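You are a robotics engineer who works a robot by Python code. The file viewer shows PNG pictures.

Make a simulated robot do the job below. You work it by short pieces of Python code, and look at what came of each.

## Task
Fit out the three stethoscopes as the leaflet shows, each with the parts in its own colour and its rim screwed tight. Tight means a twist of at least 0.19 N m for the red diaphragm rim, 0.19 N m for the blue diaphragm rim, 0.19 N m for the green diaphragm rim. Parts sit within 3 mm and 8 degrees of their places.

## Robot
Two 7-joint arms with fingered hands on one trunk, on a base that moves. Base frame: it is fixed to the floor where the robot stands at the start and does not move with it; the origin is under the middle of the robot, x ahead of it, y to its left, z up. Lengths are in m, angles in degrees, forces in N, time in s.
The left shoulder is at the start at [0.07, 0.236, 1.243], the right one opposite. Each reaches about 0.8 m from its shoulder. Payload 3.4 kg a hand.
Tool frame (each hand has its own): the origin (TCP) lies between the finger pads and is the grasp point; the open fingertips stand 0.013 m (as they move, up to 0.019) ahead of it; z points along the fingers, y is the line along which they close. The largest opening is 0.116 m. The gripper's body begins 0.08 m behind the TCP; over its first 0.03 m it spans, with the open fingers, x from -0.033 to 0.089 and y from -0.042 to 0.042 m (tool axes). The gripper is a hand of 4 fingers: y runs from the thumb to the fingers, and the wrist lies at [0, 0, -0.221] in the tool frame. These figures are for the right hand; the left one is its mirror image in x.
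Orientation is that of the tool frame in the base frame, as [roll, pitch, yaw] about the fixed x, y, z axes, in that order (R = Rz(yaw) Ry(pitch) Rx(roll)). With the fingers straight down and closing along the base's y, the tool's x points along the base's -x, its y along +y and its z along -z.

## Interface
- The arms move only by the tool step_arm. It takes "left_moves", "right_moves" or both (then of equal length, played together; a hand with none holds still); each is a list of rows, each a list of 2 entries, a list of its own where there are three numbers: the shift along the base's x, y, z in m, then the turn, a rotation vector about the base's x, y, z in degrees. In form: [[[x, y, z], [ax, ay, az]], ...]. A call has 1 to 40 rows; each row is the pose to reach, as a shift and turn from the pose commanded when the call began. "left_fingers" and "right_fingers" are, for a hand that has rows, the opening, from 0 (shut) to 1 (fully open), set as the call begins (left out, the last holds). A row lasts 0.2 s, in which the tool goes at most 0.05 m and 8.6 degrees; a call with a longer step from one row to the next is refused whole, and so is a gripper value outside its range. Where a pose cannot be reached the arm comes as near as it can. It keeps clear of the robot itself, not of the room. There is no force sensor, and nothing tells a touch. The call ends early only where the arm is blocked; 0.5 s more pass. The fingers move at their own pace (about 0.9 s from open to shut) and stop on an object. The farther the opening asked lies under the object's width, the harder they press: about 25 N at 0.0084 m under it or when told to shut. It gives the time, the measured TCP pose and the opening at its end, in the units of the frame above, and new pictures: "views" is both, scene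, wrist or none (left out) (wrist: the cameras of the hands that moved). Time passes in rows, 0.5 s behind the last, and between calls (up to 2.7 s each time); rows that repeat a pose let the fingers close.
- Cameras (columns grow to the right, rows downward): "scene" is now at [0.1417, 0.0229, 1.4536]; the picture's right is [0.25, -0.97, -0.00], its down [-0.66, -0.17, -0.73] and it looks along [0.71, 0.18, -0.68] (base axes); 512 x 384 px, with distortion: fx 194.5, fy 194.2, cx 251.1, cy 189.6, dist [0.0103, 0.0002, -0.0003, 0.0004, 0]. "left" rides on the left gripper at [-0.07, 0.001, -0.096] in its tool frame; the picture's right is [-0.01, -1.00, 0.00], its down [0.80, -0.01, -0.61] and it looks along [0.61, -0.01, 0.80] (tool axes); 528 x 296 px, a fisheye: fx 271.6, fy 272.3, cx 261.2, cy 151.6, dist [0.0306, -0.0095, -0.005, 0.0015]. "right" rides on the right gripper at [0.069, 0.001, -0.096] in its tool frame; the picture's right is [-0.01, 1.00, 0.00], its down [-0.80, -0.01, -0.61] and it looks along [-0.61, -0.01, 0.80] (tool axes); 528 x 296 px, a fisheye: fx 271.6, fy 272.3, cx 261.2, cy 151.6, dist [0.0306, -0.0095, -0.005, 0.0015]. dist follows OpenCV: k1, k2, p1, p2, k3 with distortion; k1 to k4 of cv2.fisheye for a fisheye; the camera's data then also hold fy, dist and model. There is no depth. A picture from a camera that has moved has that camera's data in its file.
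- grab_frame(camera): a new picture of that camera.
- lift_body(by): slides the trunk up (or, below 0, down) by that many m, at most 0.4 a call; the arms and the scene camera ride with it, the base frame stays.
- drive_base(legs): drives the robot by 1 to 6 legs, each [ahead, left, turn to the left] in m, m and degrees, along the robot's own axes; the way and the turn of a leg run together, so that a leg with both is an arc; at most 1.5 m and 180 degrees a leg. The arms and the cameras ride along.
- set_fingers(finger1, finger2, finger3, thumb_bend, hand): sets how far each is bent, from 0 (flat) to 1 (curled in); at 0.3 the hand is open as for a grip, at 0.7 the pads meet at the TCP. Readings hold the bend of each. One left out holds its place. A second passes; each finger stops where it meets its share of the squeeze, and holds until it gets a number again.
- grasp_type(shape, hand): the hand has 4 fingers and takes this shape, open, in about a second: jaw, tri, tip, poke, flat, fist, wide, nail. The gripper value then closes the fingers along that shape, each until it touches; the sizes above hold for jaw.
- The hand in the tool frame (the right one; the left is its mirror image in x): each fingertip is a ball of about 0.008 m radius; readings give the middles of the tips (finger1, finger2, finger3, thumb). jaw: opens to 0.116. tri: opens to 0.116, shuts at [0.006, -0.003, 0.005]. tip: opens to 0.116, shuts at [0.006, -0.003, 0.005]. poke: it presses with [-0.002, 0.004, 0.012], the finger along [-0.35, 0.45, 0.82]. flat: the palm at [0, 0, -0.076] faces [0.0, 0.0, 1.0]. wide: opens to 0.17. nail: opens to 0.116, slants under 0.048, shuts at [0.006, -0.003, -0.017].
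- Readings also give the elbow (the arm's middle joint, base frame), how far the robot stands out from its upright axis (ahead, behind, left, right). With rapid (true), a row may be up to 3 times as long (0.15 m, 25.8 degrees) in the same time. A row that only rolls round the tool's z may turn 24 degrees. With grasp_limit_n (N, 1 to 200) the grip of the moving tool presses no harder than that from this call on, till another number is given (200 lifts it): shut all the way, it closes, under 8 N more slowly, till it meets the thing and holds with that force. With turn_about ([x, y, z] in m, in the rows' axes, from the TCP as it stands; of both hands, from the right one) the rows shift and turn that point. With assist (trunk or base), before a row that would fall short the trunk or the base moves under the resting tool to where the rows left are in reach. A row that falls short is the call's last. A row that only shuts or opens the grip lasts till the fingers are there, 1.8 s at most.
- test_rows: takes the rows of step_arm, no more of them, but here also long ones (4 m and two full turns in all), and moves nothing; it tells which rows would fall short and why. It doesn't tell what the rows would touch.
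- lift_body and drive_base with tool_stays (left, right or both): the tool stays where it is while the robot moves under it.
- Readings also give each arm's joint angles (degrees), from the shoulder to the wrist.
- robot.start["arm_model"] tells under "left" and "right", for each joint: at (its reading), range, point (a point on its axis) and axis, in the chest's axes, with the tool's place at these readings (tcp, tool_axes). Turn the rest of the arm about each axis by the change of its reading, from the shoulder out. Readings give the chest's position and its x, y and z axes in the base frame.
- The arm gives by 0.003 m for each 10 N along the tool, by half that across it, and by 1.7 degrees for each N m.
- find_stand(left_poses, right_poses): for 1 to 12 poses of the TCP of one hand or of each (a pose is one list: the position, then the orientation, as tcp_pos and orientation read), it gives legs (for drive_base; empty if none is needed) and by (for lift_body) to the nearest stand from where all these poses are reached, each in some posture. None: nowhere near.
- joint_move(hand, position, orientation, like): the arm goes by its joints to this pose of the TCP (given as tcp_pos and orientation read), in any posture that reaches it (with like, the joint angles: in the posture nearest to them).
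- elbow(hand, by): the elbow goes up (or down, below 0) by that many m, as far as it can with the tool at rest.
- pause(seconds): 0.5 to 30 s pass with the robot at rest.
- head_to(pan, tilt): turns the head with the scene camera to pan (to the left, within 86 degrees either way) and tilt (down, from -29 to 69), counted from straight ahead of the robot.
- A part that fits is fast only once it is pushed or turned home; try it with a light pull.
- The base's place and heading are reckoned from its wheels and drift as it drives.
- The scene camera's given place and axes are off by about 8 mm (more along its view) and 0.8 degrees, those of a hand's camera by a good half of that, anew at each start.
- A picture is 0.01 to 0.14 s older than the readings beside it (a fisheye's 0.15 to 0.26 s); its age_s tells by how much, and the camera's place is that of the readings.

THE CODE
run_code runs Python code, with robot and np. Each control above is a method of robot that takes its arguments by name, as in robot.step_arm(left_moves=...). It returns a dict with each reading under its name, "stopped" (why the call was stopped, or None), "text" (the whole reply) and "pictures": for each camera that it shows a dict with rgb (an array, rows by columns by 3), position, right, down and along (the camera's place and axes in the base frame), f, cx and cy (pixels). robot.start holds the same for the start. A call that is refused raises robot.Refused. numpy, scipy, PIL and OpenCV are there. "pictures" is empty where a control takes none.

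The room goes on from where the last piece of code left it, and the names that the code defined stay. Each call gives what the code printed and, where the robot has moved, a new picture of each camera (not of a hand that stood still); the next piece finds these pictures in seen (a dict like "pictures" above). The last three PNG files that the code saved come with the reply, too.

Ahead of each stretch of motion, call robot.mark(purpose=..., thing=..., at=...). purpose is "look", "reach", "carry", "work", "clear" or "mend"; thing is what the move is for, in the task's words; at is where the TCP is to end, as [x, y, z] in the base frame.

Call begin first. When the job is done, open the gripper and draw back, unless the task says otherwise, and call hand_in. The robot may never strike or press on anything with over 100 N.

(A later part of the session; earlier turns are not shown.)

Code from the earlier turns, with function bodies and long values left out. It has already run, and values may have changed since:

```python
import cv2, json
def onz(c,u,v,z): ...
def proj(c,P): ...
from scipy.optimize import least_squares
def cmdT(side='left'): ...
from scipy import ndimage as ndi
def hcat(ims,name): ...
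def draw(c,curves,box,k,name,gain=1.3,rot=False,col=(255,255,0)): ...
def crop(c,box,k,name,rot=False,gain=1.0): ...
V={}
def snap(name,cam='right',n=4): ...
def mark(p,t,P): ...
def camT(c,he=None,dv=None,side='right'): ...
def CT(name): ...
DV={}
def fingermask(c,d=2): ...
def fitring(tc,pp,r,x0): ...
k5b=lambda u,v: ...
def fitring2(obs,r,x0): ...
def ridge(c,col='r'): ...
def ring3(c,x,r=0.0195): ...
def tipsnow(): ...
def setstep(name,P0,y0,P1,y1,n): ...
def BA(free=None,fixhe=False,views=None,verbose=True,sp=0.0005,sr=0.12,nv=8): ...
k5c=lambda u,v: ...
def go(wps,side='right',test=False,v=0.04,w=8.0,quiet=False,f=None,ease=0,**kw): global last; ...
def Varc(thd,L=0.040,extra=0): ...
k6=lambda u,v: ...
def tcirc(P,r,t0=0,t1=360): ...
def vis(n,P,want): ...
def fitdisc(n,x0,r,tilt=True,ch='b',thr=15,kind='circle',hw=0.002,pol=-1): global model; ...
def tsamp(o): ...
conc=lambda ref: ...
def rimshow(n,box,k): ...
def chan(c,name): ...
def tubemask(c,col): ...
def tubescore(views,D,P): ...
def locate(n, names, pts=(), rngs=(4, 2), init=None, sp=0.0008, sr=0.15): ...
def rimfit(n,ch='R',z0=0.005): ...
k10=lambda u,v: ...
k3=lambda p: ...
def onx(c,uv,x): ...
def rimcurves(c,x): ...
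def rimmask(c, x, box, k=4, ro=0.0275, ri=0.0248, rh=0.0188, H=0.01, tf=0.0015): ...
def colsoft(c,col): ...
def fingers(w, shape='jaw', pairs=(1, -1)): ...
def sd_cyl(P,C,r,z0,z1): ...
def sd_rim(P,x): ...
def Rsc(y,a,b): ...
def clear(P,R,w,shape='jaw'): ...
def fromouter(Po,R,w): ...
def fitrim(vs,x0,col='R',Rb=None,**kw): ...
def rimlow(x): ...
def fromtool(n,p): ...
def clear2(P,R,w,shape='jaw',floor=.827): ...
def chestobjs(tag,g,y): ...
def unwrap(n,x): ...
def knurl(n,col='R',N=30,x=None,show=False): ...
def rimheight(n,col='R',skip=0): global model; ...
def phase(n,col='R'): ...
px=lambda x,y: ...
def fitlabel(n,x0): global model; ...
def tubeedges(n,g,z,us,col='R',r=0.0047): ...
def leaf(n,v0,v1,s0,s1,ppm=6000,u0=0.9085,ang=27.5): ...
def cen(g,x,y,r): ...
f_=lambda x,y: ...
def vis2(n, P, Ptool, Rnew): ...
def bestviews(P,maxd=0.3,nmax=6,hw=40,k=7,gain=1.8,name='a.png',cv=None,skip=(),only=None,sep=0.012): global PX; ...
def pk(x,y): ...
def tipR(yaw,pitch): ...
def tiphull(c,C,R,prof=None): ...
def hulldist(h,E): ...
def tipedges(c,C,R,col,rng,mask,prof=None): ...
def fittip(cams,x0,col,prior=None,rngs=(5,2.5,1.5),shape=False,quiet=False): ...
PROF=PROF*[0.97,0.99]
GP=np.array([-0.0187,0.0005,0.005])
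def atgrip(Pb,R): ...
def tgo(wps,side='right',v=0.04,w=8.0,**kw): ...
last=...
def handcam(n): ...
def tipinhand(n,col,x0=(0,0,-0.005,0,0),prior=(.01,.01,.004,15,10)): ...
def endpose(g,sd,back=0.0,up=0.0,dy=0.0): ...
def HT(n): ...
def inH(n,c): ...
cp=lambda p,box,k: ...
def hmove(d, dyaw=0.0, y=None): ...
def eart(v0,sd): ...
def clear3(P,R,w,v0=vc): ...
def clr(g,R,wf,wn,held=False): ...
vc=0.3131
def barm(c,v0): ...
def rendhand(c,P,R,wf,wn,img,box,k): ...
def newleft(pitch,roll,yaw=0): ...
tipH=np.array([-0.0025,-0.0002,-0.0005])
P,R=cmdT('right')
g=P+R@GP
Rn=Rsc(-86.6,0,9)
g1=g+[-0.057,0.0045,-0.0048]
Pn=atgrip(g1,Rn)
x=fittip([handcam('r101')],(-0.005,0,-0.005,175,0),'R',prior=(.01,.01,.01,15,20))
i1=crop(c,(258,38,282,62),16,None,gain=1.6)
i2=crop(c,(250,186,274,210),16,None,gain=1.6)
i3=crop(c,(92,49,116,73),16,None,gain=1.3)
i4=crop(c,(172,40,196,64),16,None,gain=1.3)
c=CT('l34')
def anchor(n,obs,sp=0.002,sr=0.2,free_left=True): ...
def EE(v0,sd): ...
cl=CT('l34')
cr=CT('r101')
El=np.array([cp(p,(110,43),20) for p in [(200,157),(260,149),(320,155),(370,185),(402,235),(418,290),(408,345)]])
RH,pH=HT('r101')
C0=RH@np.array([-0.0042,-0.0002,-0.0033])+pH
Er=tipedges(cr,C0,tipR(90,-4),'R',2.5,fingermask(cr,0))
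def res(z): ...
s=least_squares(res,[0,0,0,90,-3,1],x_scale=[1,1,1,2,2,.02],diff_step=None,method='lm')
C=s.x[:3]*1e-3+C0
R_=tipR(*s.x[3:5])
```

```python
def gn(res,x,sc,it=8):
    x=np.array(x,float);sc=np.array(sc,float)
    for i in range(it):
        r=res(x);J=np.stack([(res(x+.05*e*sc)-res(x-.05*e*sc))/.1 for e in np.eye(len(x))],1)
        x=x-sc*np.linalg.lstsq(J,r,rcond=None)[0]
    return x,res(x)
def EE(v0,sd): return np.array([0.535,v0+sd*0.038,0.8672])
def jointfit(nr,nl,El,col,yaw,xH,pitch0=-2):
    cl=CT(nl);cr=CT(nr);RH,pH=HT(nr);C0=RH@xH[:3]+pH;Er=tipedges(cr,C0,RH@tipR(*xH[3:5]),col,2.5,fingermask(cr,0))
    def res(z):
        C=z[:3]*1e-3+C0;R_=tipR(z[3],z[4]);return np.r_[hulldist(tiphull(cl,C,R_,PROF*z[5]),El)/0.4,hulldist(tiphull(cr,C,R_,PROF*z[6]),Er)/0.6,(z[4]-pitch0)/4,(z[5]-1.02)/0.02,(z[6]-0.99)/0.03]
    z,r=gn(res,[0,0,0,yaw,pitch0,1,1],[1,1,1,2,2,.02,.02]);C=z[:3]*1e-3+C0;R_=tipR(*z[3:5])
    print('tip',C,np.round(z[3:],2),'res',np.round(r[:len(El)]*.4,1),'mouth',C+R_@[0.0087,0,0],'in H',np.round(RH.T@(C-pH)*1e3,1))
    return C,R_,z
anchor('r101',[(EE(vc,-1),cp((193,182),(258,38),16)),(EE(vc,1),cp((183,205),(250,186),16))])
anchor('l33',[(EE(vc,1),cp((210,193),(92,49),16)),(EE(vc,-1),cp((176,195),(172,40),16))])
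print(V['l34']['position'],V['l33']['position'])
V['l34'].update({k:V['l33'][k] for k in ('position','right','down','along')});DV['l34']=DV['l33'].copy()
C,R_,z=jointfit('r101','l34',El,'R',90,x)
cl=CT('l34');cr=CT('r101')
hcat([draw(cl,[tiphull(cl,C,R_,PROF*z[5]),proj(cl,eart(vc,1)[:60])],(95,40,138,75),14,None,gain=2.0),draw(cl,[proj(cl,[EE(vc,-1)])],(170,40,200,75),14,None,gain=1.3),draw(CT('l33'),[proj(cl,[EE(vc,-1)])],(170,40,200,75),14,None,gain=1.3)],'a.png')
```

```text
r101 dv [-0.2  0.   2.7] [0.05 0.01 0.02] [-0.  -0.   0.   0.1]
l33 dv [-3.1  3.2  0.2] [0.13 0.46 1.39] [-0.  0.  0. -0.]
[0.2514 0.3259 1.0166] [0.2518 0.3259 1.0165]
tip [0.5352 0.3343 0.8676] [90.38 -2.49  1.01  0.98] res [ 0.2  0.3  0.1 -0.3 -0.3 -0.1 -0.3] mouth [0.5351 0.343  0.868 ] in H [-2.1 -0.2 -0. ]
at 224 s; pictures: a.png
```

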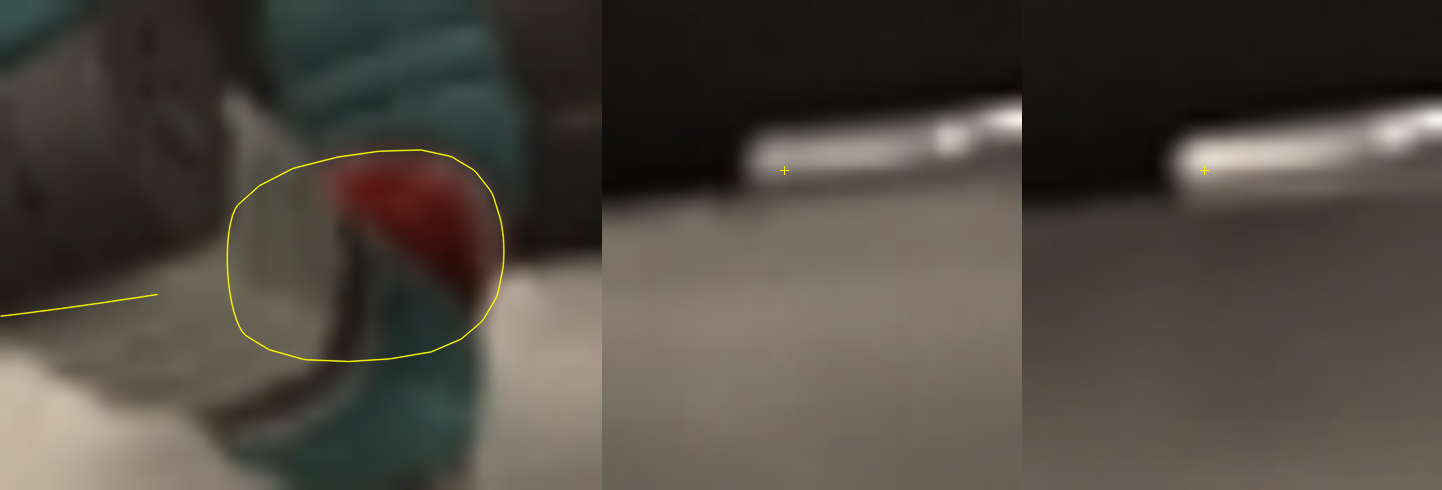

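```python
P,R=cmdT('right')
mark('work','red ear tip',P+[0,0.015,0])
tgo([(P+[0,0.0045,-0.0002],R)],f=0.008/0.116,grasp_limit_n=9,ease=1)
snap('r102',n=3);snap('l35','left',n=4);print(last['right_fingertips'])
x=fittip([handcam('r102')],(-0.004,0,-0.003,176,0),'R',prior=(.01,.01,.01,15,20))
hcat([crop(CT(n),(230,140,300,230),8,None,gain=1.7) for n in ('r101','r102')],'a.png');hcat([crop(CT(n),(90,35,145,85),12,None,gain=1.9) for n in ('l34','l35')],'b.png')
```

```text
t 224.4 stopped None tcpT [0.5366 0.32   0.8747] err mm [-0.1  0.7  1.2] rot err [-0.2  -0.01  0.2 ] w 0.0123 q [46.9, 5.7, -85.1, 74.6, -130.0, 88.3, 100.6] elb [0.5877 0.0638 1.1655] chest [0.2307 0.1103 1.3544]
[[0.0188, 0.0049, 0.0017], [-0.0184, 0.0142, 0.0028], [-0.019, -0.0122, 0.0035], [0.0185, -0.0084, 0.0019]]
tip [-4.8  0.1 -3.9] [177.17  -8.24   1.     1.  ] [38] med 0.28
at 224 s; pictures: scene, right, a.png, b.png
```

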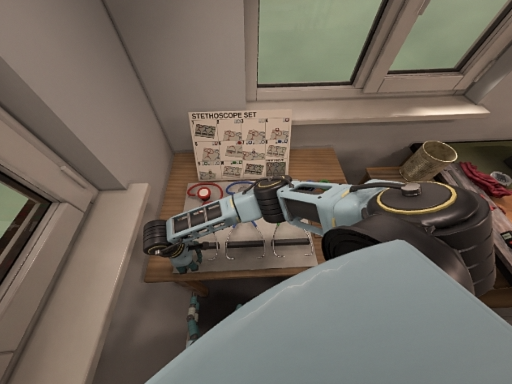

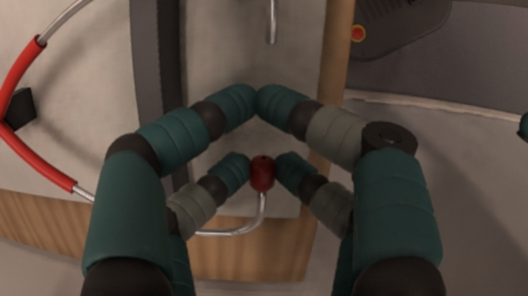

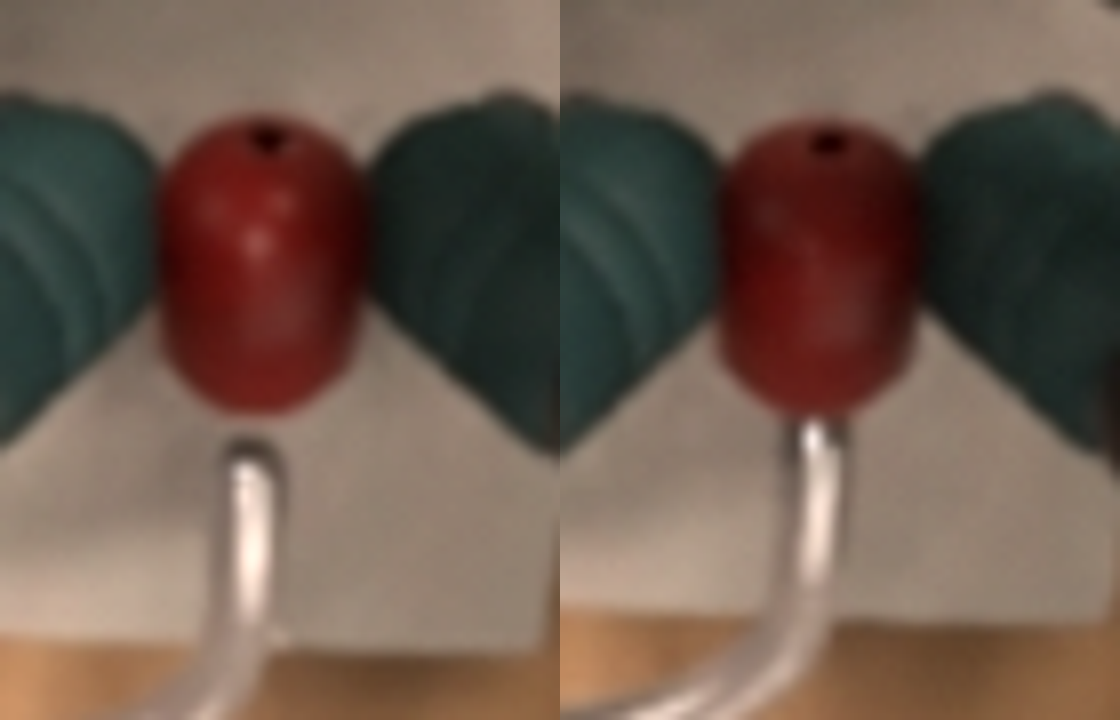

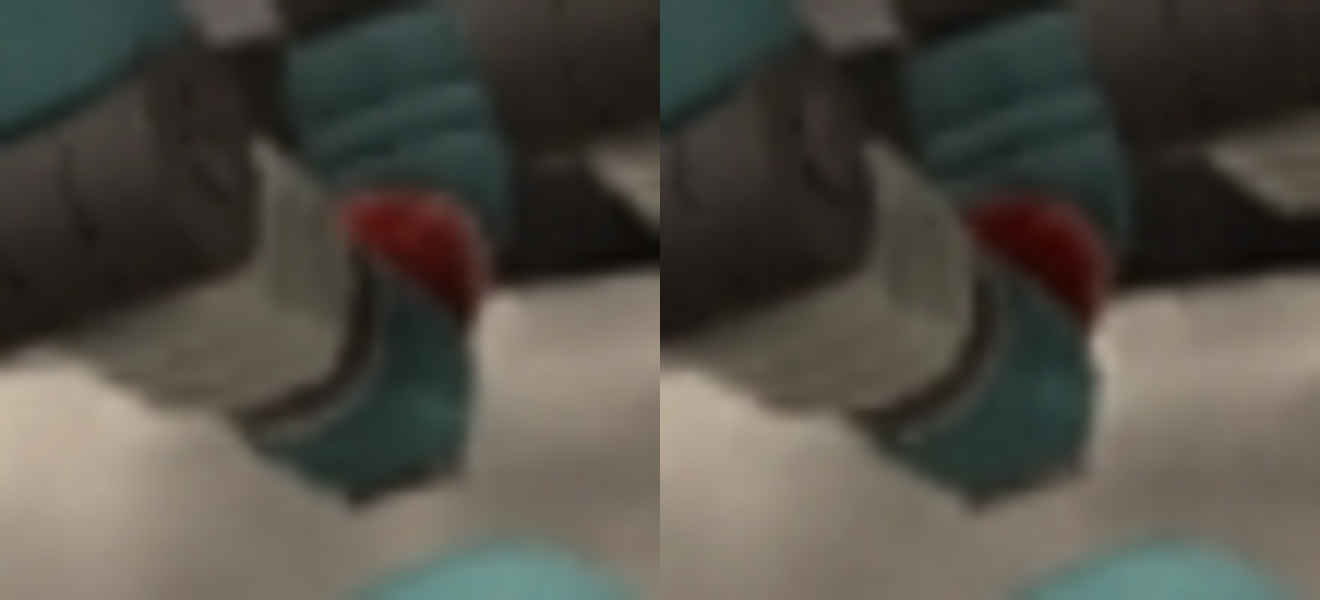

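```python
P,R=cmdT('right')
tgo([(P+[0,0.0048,0],R)],ease=1)
snap('r103',n=3);snap('l36','left',n=4);print(last['right_fingertips'])
x=fittip([handcam('r103')],(-0.004,0,-0.003,176,0),'R',prior=(.01,.01,.01,15,20))
hcat([crop(CT(n),(215,10,315,250),4,None,gain=1.7) for n in ('r101','r102','r103')],'a.png');hcat([crop(CT(n),(90,35,145,85),12,None,gain=1.9) for n in ('l35','l36')],'b.png')
```

```text
t 225.1 stopped None tcpT [0.5365 0.3236 0.873 ] err mm [-0.2 -0.6 -0.5] rot err [-0.2  -0.01  0.2 ] w 0.0122 q [47.1, 4.5, -85.0, 73.0, -129.9, 88.1, 100.2] elb [0.5838 0.0683 1.1667] chest [0.2313 0.1099 1.353 ]
[[0.0188, 0.0049, 0.0017], [-0.0184, 0.0142, 0.0028], [-0.019, -0.0122, 0.0035], [0.0185, -0.0084, 0.0019]]
tip [-3.8  0.1 -3.4] [178.18  -7.83   1.     1.  ] [39] med 0.29
at 225 s; pictures: scene, right, a.png, b.png
```

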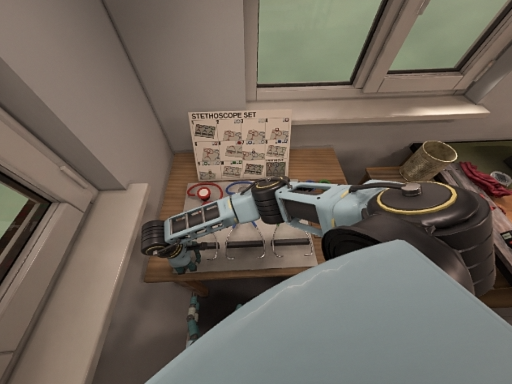

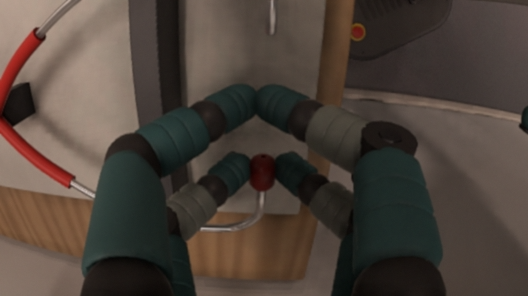

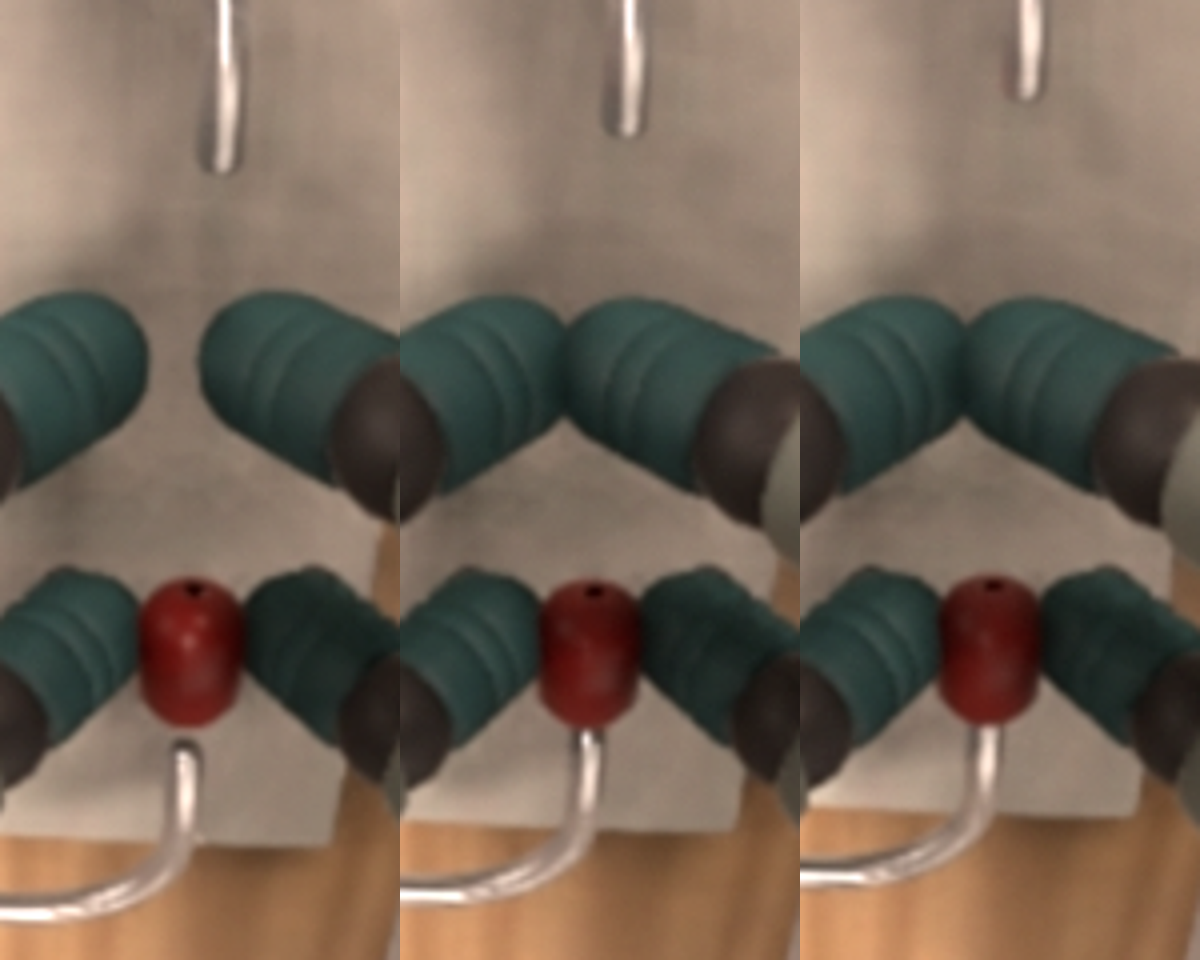

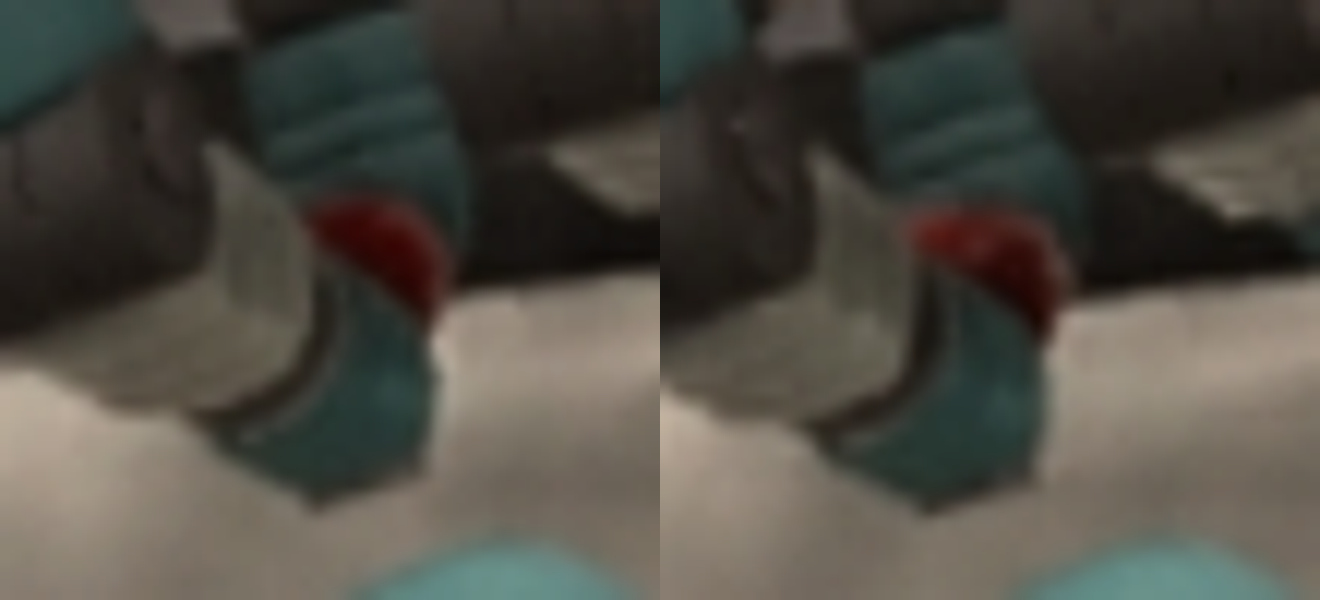

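```python
P,R=cmdT('right')
tgo([(P+[0,0.003,0],R)],ease=1)
snap('r104',n=3);snap('l37','left',n=4);print(last['right_fingertips'])
x=fittip([handcam('r104')],(-0.003,0,-0.003,176,0),'R',prior=(.01,.01,.01,15,20))
hcat([crop(CT(n),(215,10,315,250),4,None,gain=1.7) for n in ('r102','r103','r104')],'a.png');hcat([crop(CT(n),(60,25,220,85),5,None,gain=1.9) for n in ('l36','l37')],'b.png')
```

```text
t 225.6 stopped None tcpT [0.5363 0.3254 0.8721] err mm [-0.5 -1.8 -1.4] rot err [-0.39 -0.12  0.12] w 0.0122 q [47.2, 3.9, -85.0, 72.0, -129.9, 88.0, 100.0] elb [0.5822 0.0697 1.1711] chest [0.2313 0.1096 1.353 ]
[[0.0188, 0.0049, 0.0017], [-0.0184, 0.0142, 0.0028], [-0.019, -0.0122, 0.0035], [0.0185, -0.0084, 0.0019]]
tip [-2.2  0.1 -1.9] [177.19  -9.84   1.     1.  ] [37] med 0.19
at 226 s; pictures: scene, a.png, b.png
```

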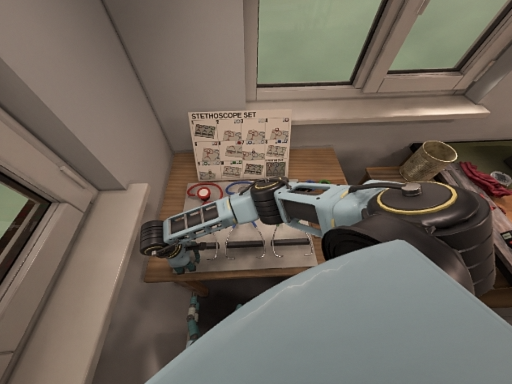

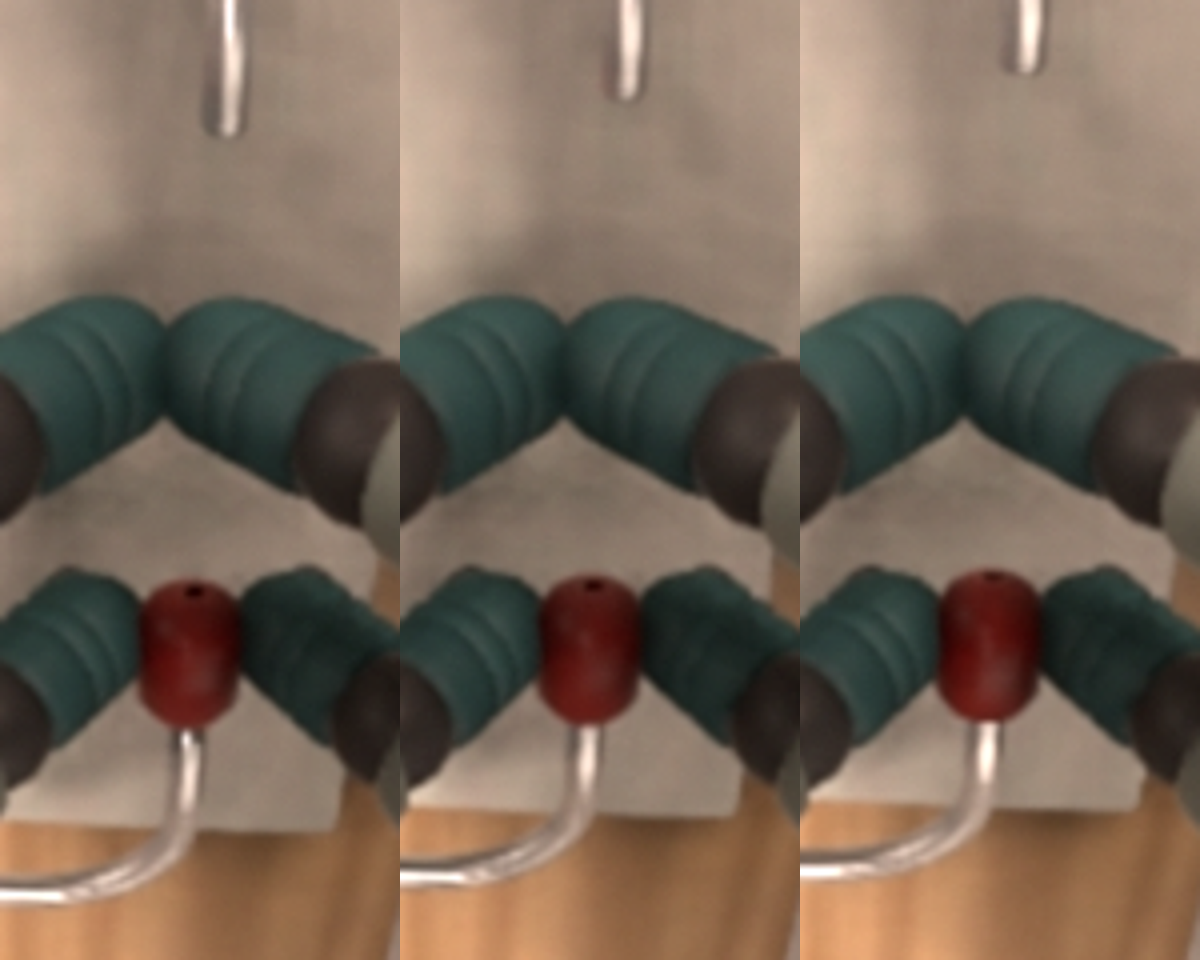

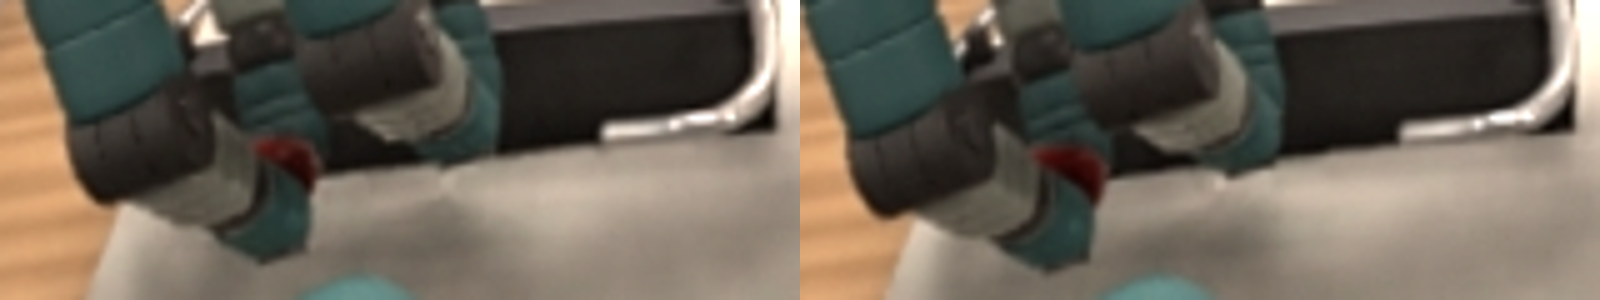

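```python
def shiftof(n,ref,box):
    a=V[ref]['rgbf'].mean(2).astype(np.float32);b=V[n]['rgbf'].mean(2).astype(np.float32)
    m=np.zeros(a.shape,np.uint8);m[box[1]:box[3],box[0]:box[2]]=255
    W=np.eye(2,3,dtype=np.float32);cc,W=cv2.findTransformECC(a[box[1]:box[3],box[0]:box[2]],b[box[1]:box[3],box[0]:box[2]],W,cv2.MOTION_TRANSLATION,(3,100,1e-6),None,1);return W[:,2].copy()
for n in ('l34','l35','l36','l37'): print(n,np.round(shiftof(n,'l33',(232,10,460,75)),2),np.round(shiftof(n,'l33',(178,35,222,62)),2),np.round(shiftof(n,'l33',(60,100,110,130)),2))
cl=CT('l33')
ims=[]
for n in ('l34','l35','l36','l37'):
    c=dict(cl);c['rgb']=V[n]['rgb'];ims.append(draw(c,[tiphull(cl,np.array([0.535,v_,0.8672]),tipR(90,0)) for v_ in ({'l34':.3343,'l35':.338,'l36':.341,'l37':.343}[n],)],(102,42,134,90),12,None,gain=2.2))
hcat(ims,'a.png')
hcat([crop(CT(n),(240,148,290,218),8,None,gain=2.0) for n in ('r101','r102','r103','r104')],'b.png')
```

```text
l34 [-0.55 -0.18] [-0.77  0.11] [-0.54  0.4 ]
l35 [-0.53 -0.18] [-0.77  0.1 ] [-0.57  0.41]
l36 [-0.6  -0.19] [-0.85  0.13] [-0.64  0.45]
l37 [-0.88 -0.24] [-1.27  0.19] [-0.84  0.68]
at 226 s; pictures: a.png, b.png
```

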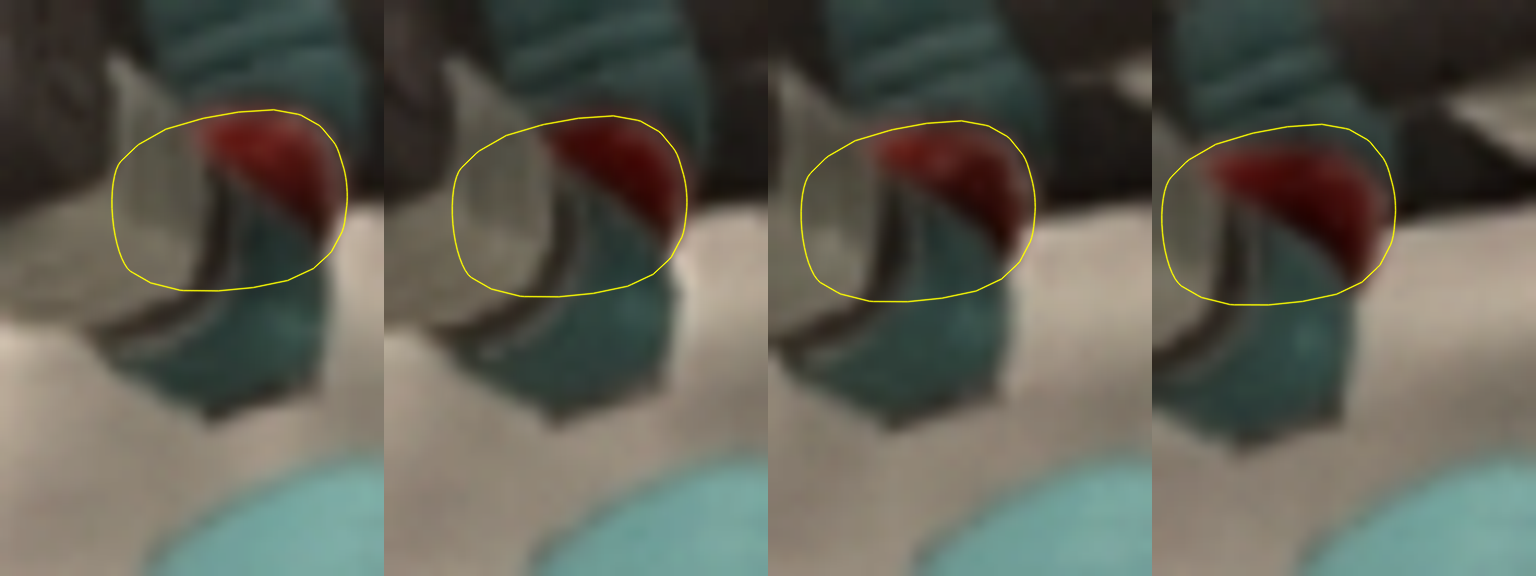

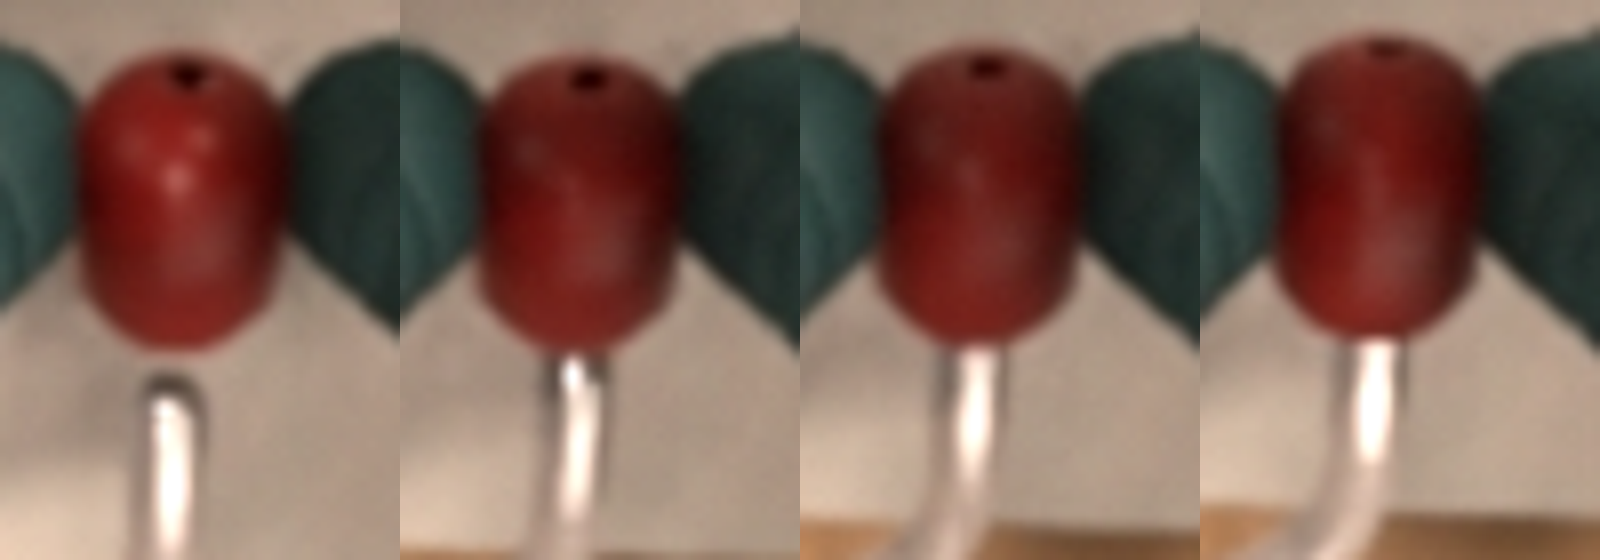

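```python
P,R=cmdT('right')
tgo([(P+[0,0.001,0.001],R),(P+[0,0.0035,0.0014],R)],ease=1)
snap('r105',n=3);snap('l38','left',n=4);print(last['right_fingertips'])
x=fittip([handcam('r105')],(-0.002,0,-0.002,176,0),'R',prior=(.01,.01,.01,15,20))
hcat([crop(CT(n),(215,0,315,240),4,None,gain=1.7) for n in ('r103','r104','r105')],'a.png')
ims=[]
for n in ('l34','l37','l38'):
    c=dict(cl);c['rgb']=V[n]['rgb'];ims.append(draw(c,[tiphull(cl,np.array([0.535,v_,0.8672]),tipR(90,0)) for v_ in ({'l34':.3343,'l37':.343,'l38':.346}[n],)],(96,42,134,90),12,None,gain=2.2))
hcat(ims,'b.png');print(shiftof('l38','l33',(178,35,222,62)))
```

```text
t 226.7 stopped None tcpT [0.5368 0.3284 0.8737] err mm [ 0.1 -2.2 -1.2] rot err [-0.49 -0.13  0.12] w 0.0122 q [47.4, 3.3, -84.9, 71.3, -129.8, 88.2, 99.8] elb [0.5818 0.0755 1.1692] chest [0.2313 0.1087 1.3536]
[[0.0188, 0.0049, 0.0017], [-0.0184, 0.0142, 0.0028], [-0.019, -0.0122, 0.0035], [0.0185, -0.0084, 0.0019]]
tip [-2.2  0.  -3.5] [176.91  -6.31   1.     1.  ] [38] med 0.11
[-1.5596  0.306 ]
at 227 s; pictures: scene, a.png, b.png
```

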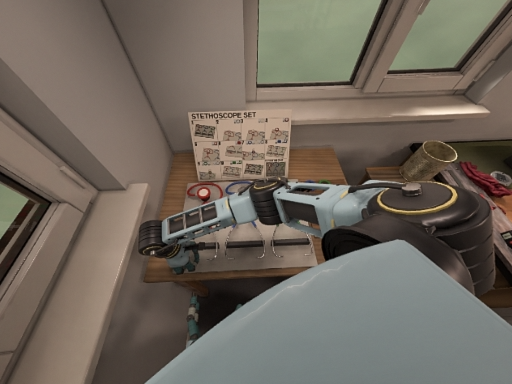

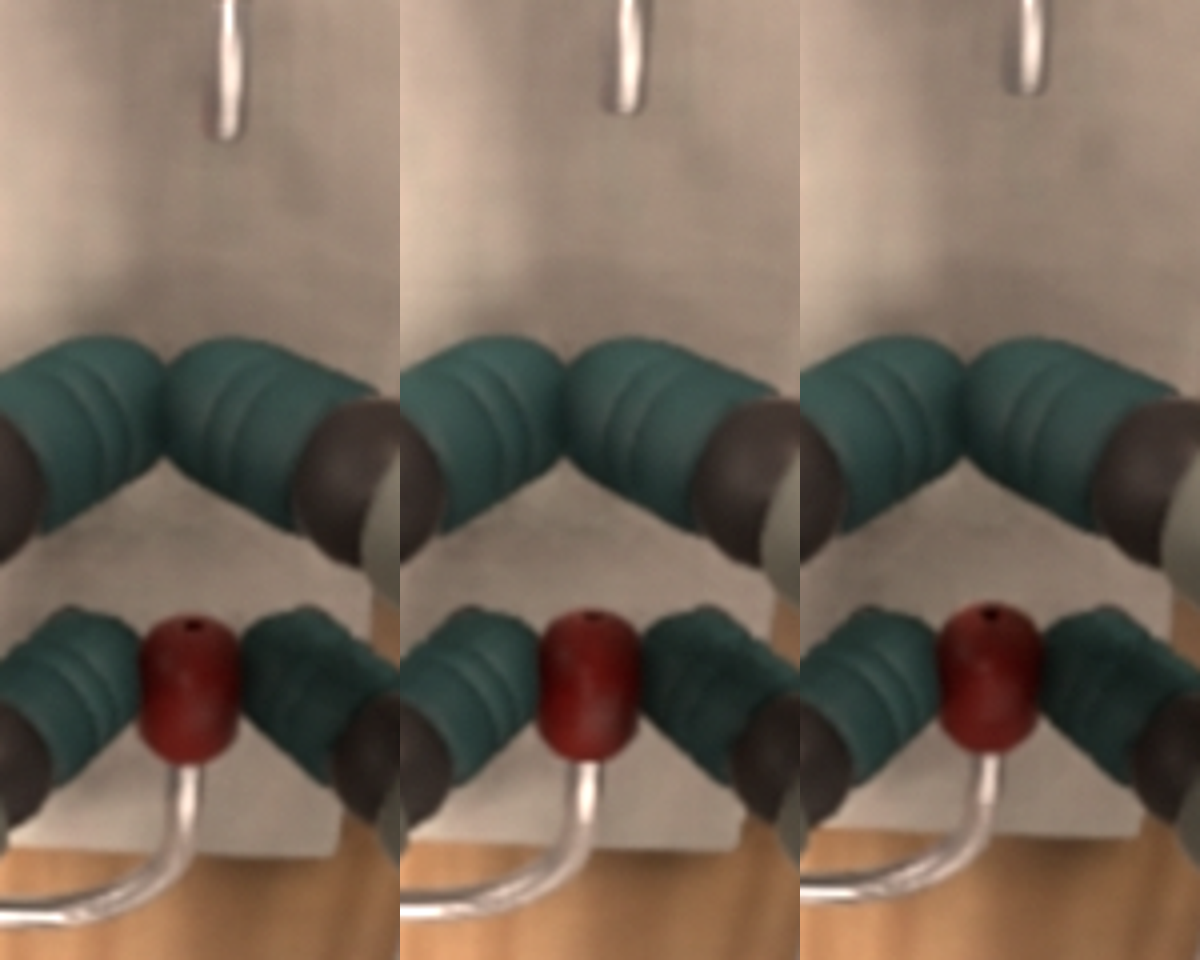

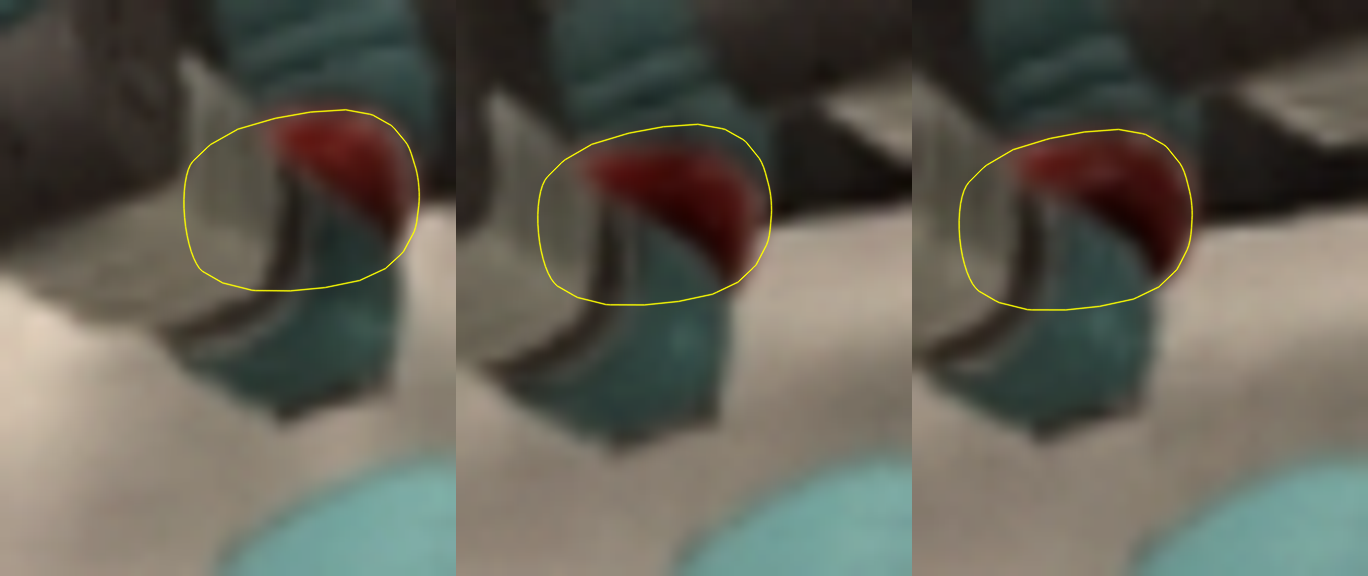

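```python
P,R=cmdT('right')
tgo([(P+[0,0.0005,0],R),(P+[0,0.004,0.0004],R)],f=0.003/0.116,grasp_limit_n=20,ease=1)
snap('r106',n=3);snap('l39','left',n=4);print(last['right_fingertips'])
x=fittip([handcam('r106')],(-0.002,0,-0.002,176,0),'R',prior=(.01,.01,.01,15,20))
hcat([crop(CT(n),(215,0,315,240),4,None,gain=1.7) for n in ('r104','r105','r106')],'a.png')
ims=[]
for n in ('l34','l38','l39'):
    c=dict(cl);c['rgb']=V[n]['rgb'];ims.append(draw(c,[tiphull(cl,np.array([0.535,v_,0.8672]),tipR(90,0)) for v_ in ({'l34':.3343,'l39':.349,'l38':.346}[n],)],(92,42,130,90),12,None,gain=2.2))
hcat(ims,'b.png');print(shiftof('l39','l33',(178,35,222,62)))
```

```text
t 232.5 stopped None tcpT [0.5357 0.3294 0.8744] err mm [-1.  -5.3 -0.9] rot err [-0.5  -0.03  0.  ] w 0.0125 q [47.5, 2.5, -84.9, 70.1, -129.7, 88.1, 99.5] elb [0.579  0.0786 1.1689] chest [0.231  0.1089 1.354 ]
[[0.0191, 0.003, -0.0007], [-0.0191, 0.0117, 0.0029], [-0.019, -0.0122, 0.0035], [0.0195, -0.0061, 0.0012]]
tip [-0.2 -0.2 -2.9] [177.54  -3.58   1.     1.  ] [33] med 0.08
[-2.129   0.5029]
at 233 s; pictures: scene, a.png, b.png
```

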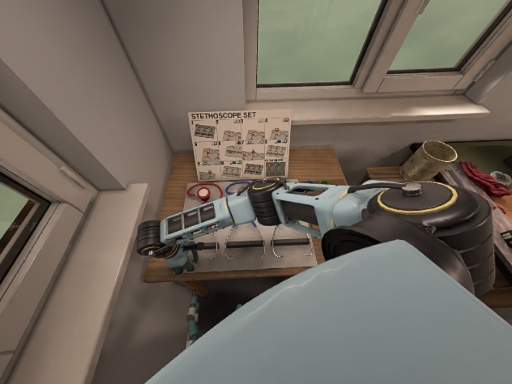

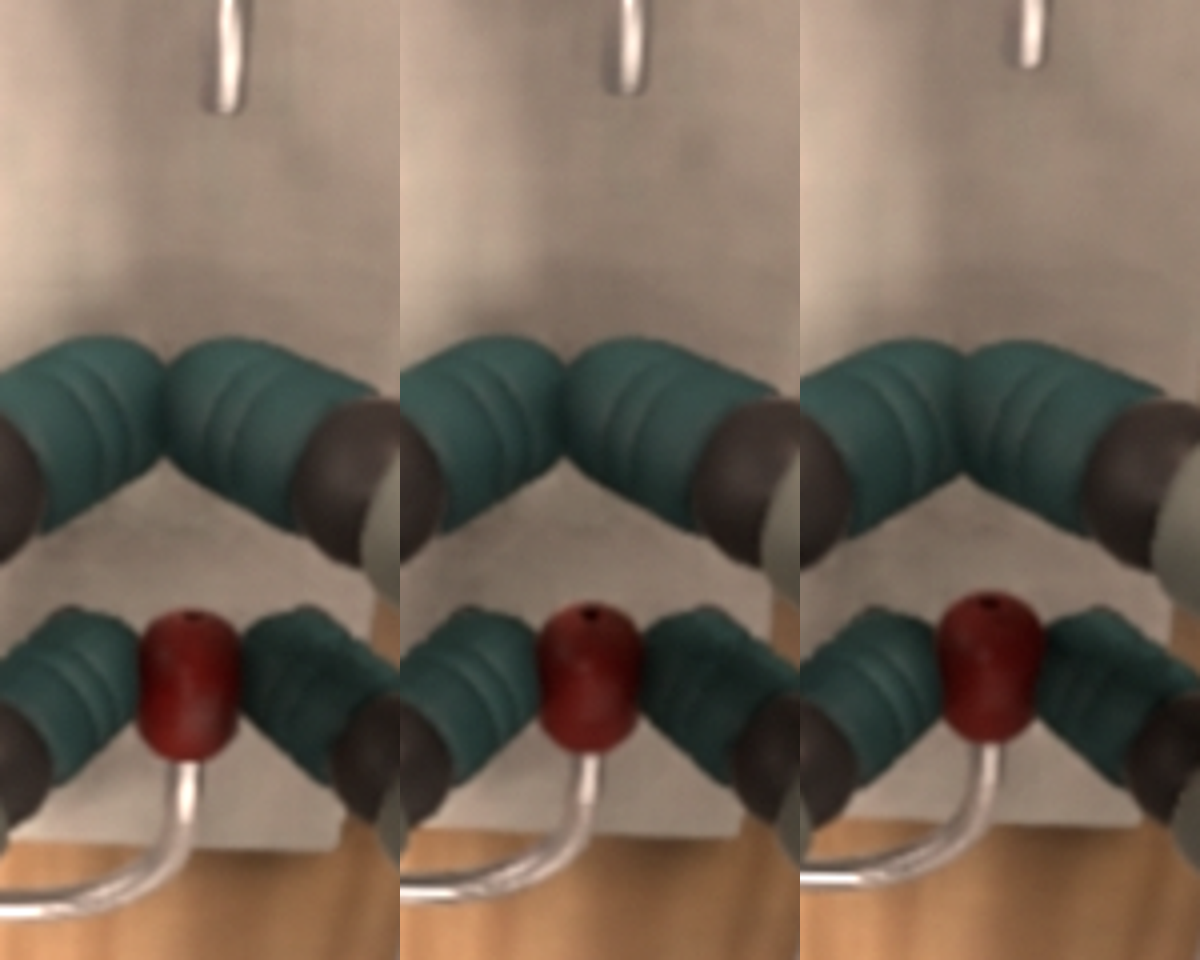

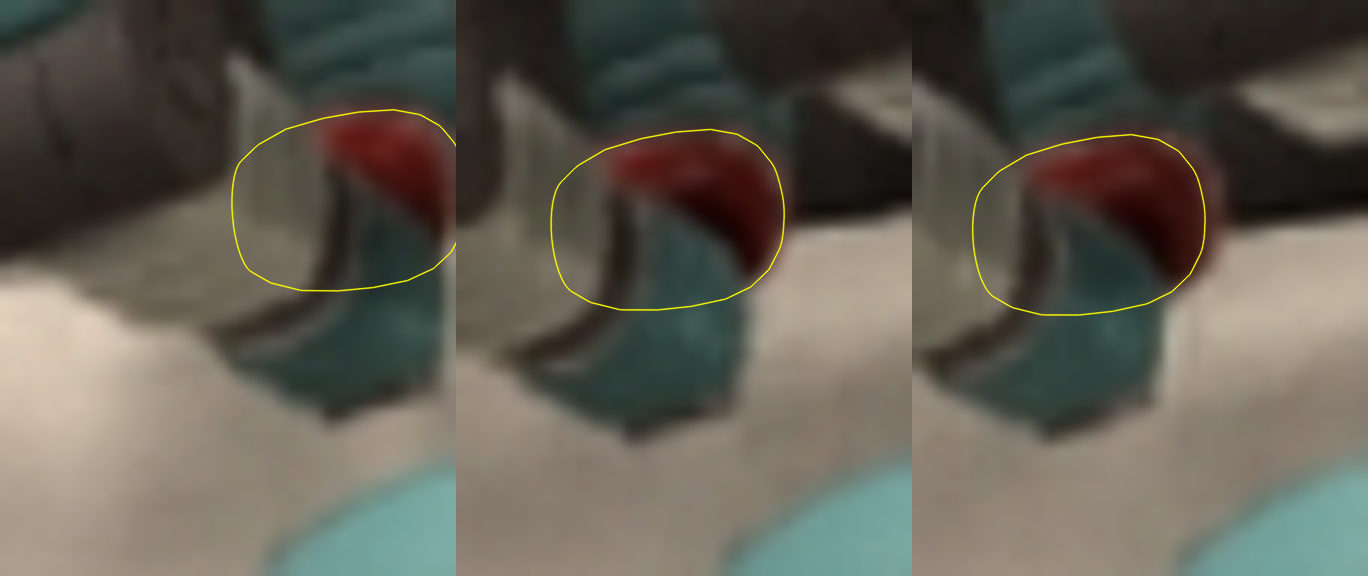

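```python
snap('r107',n=3)
hcat([crop(CT(n),(150,140,310,260),5,None,gain=1.7) for n in ('r101','r107')],'a.png')
for n in ('r101','r102','r103','r104','r105','r106','r107'):
    a=V[n]['rgbf'].mean(2)
    col=a[205:250,205:225].mean(1);g=ndi.gaussian_filter1d(col,1);i=int(np.argmax(g[5:]))+5;y=i+0.5*(g[i-1]-g[i+1])/(g[i-1]-2*g[i]+g[i+1])+205
    r=(V[n]['rgbf'][...,0]-V[n]['rgbf'][...,2])[200:235,280:292].mean(1);d=ndi.gaussian_filter1d(r,1,order=1);j=int(np.argmax(d[3:-3]))+3;ye=j+0.5*(d[j-1]-d[j+1])/(d[j-1]-2*d[j]+d[j+1])+200
    print(n,'arc',round(y,2),'plate edge',round(ye,2),onz(CT(n) if n!='r101' else camT(V[n]),215,y,0.8672),onz(camT(V[n]),286,ye,0.827))
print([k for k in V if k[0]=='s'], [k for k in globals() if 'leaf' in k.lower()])
```

```text
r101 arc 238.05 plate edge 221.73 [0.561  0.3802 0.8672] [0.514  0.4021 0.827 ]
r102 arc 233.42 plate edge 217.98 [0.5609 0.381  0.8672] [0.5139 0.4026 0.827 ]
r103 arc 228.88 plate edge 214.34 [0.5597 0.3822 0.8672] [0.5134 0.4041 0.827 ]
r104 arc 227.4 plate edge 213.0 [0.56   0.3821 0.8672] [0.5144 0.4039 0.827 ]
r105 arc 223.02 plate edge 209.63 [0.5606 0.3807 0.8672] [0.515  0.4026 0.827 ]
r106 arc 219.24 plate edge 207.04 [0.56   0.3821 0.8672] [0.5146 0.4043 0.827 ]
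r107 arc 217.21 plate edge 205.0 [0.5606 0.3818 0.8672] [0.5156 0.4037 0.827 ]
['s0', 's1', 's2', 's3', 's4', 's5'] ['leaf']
at 235 s; pictures: a.png
```

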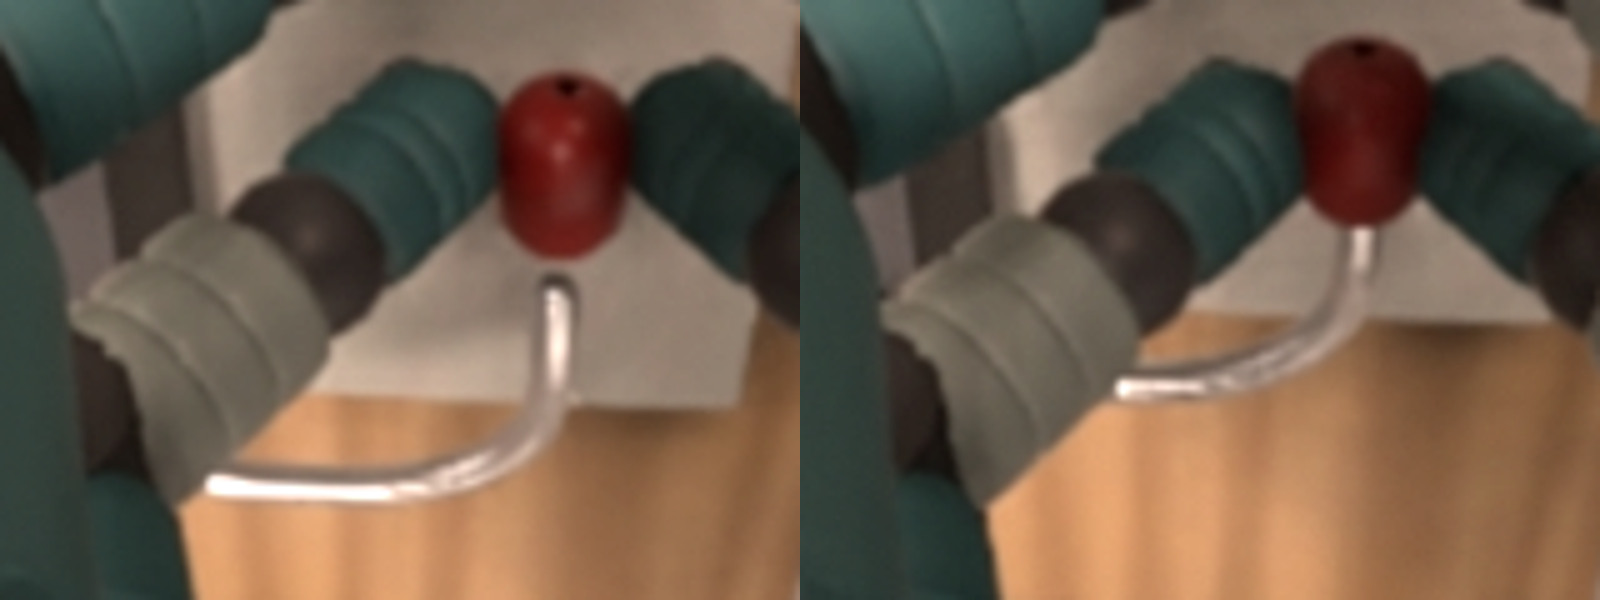

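```python
snap('r108',n=1)
P,R=cmdT('right')
tgo([(P+[0,-0.004,-0.0005],R)],f=0.008/0.116,grasp_limit_n=3,ease=1)
snap('r109',n=3);snap('l40','left',n=4);print(last['right_fingertips'])
def arcv(n):
    a=V[n]['rgbf'].mean(2);col=a[205:250,215:228].mean(1);g=ndi.gaussian_filter1d(col,1);i=int(np.argmax(g[5:]))+5;y=i+0.5*(g[i-1]-g[i+1])/(g[i-1]-2*g[i]+g[i+1])+205
    return y
for n in ('r101','r102','r103','r104','r105','r106','r107','r108','r109'):
    x=fittip([handcam(n)],(-0.002,0,-0.002,176,0),'R',prior=(.01,.01,.01,15,20),quiet=True);uv=proj(handcam(n),x[:3])[0];c=camT(V[n])
    print(n,np.round(uv,1),'tip-arc',round((onz(c,*uv,0.8672)[1]-onz(c,221,arcv(n),0.8672)[1])*1e3,1))
hcat([crop(CT(n),(215,120,315,240),5,None,gain=1.7) for n in ('r107','r108','r109')],'a.png')
```

```text
t 237.6 stopped None tcpT [0.537  0.3327 0.8746] err mm [ 0.3  2.1 -0.2] rot err [-0.1  -0.01  0.3 ] w 0.0131 q [47.5, 3.0, -84.8, 70.8, -129.7, 88.0, 99.6] elb [0.5823 0.0719 1.1697] chest [0.2307 0.1091 1.353 ]
[[0.0198, 0.011, 0.0031], [-0.0197, 0.0141, 0.004], [-0.0192, -0.013, 0.0035], [0.0182, -0.0128, 0.003]]
r101 [262.2 172.1] tip-arc -47.4
r102 [261.6 172.3] tip-arc -43.8
r103 [261.6 171.4] tip-arc -40.4
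r104 [261.5 170.3] tip-arc -39.6
r105 [261.6 168.5] tip-arc -37.4
r106 [261.9 165.8] tip-arc -36.1
r107 [261.8 165.2] tip-arc -34.8
r108 [261.8 165.2] tip-arc -34.6
r109 [262.1 165.2] tip-arc -34.4
at 238 s; pictures: scene, a.png
```

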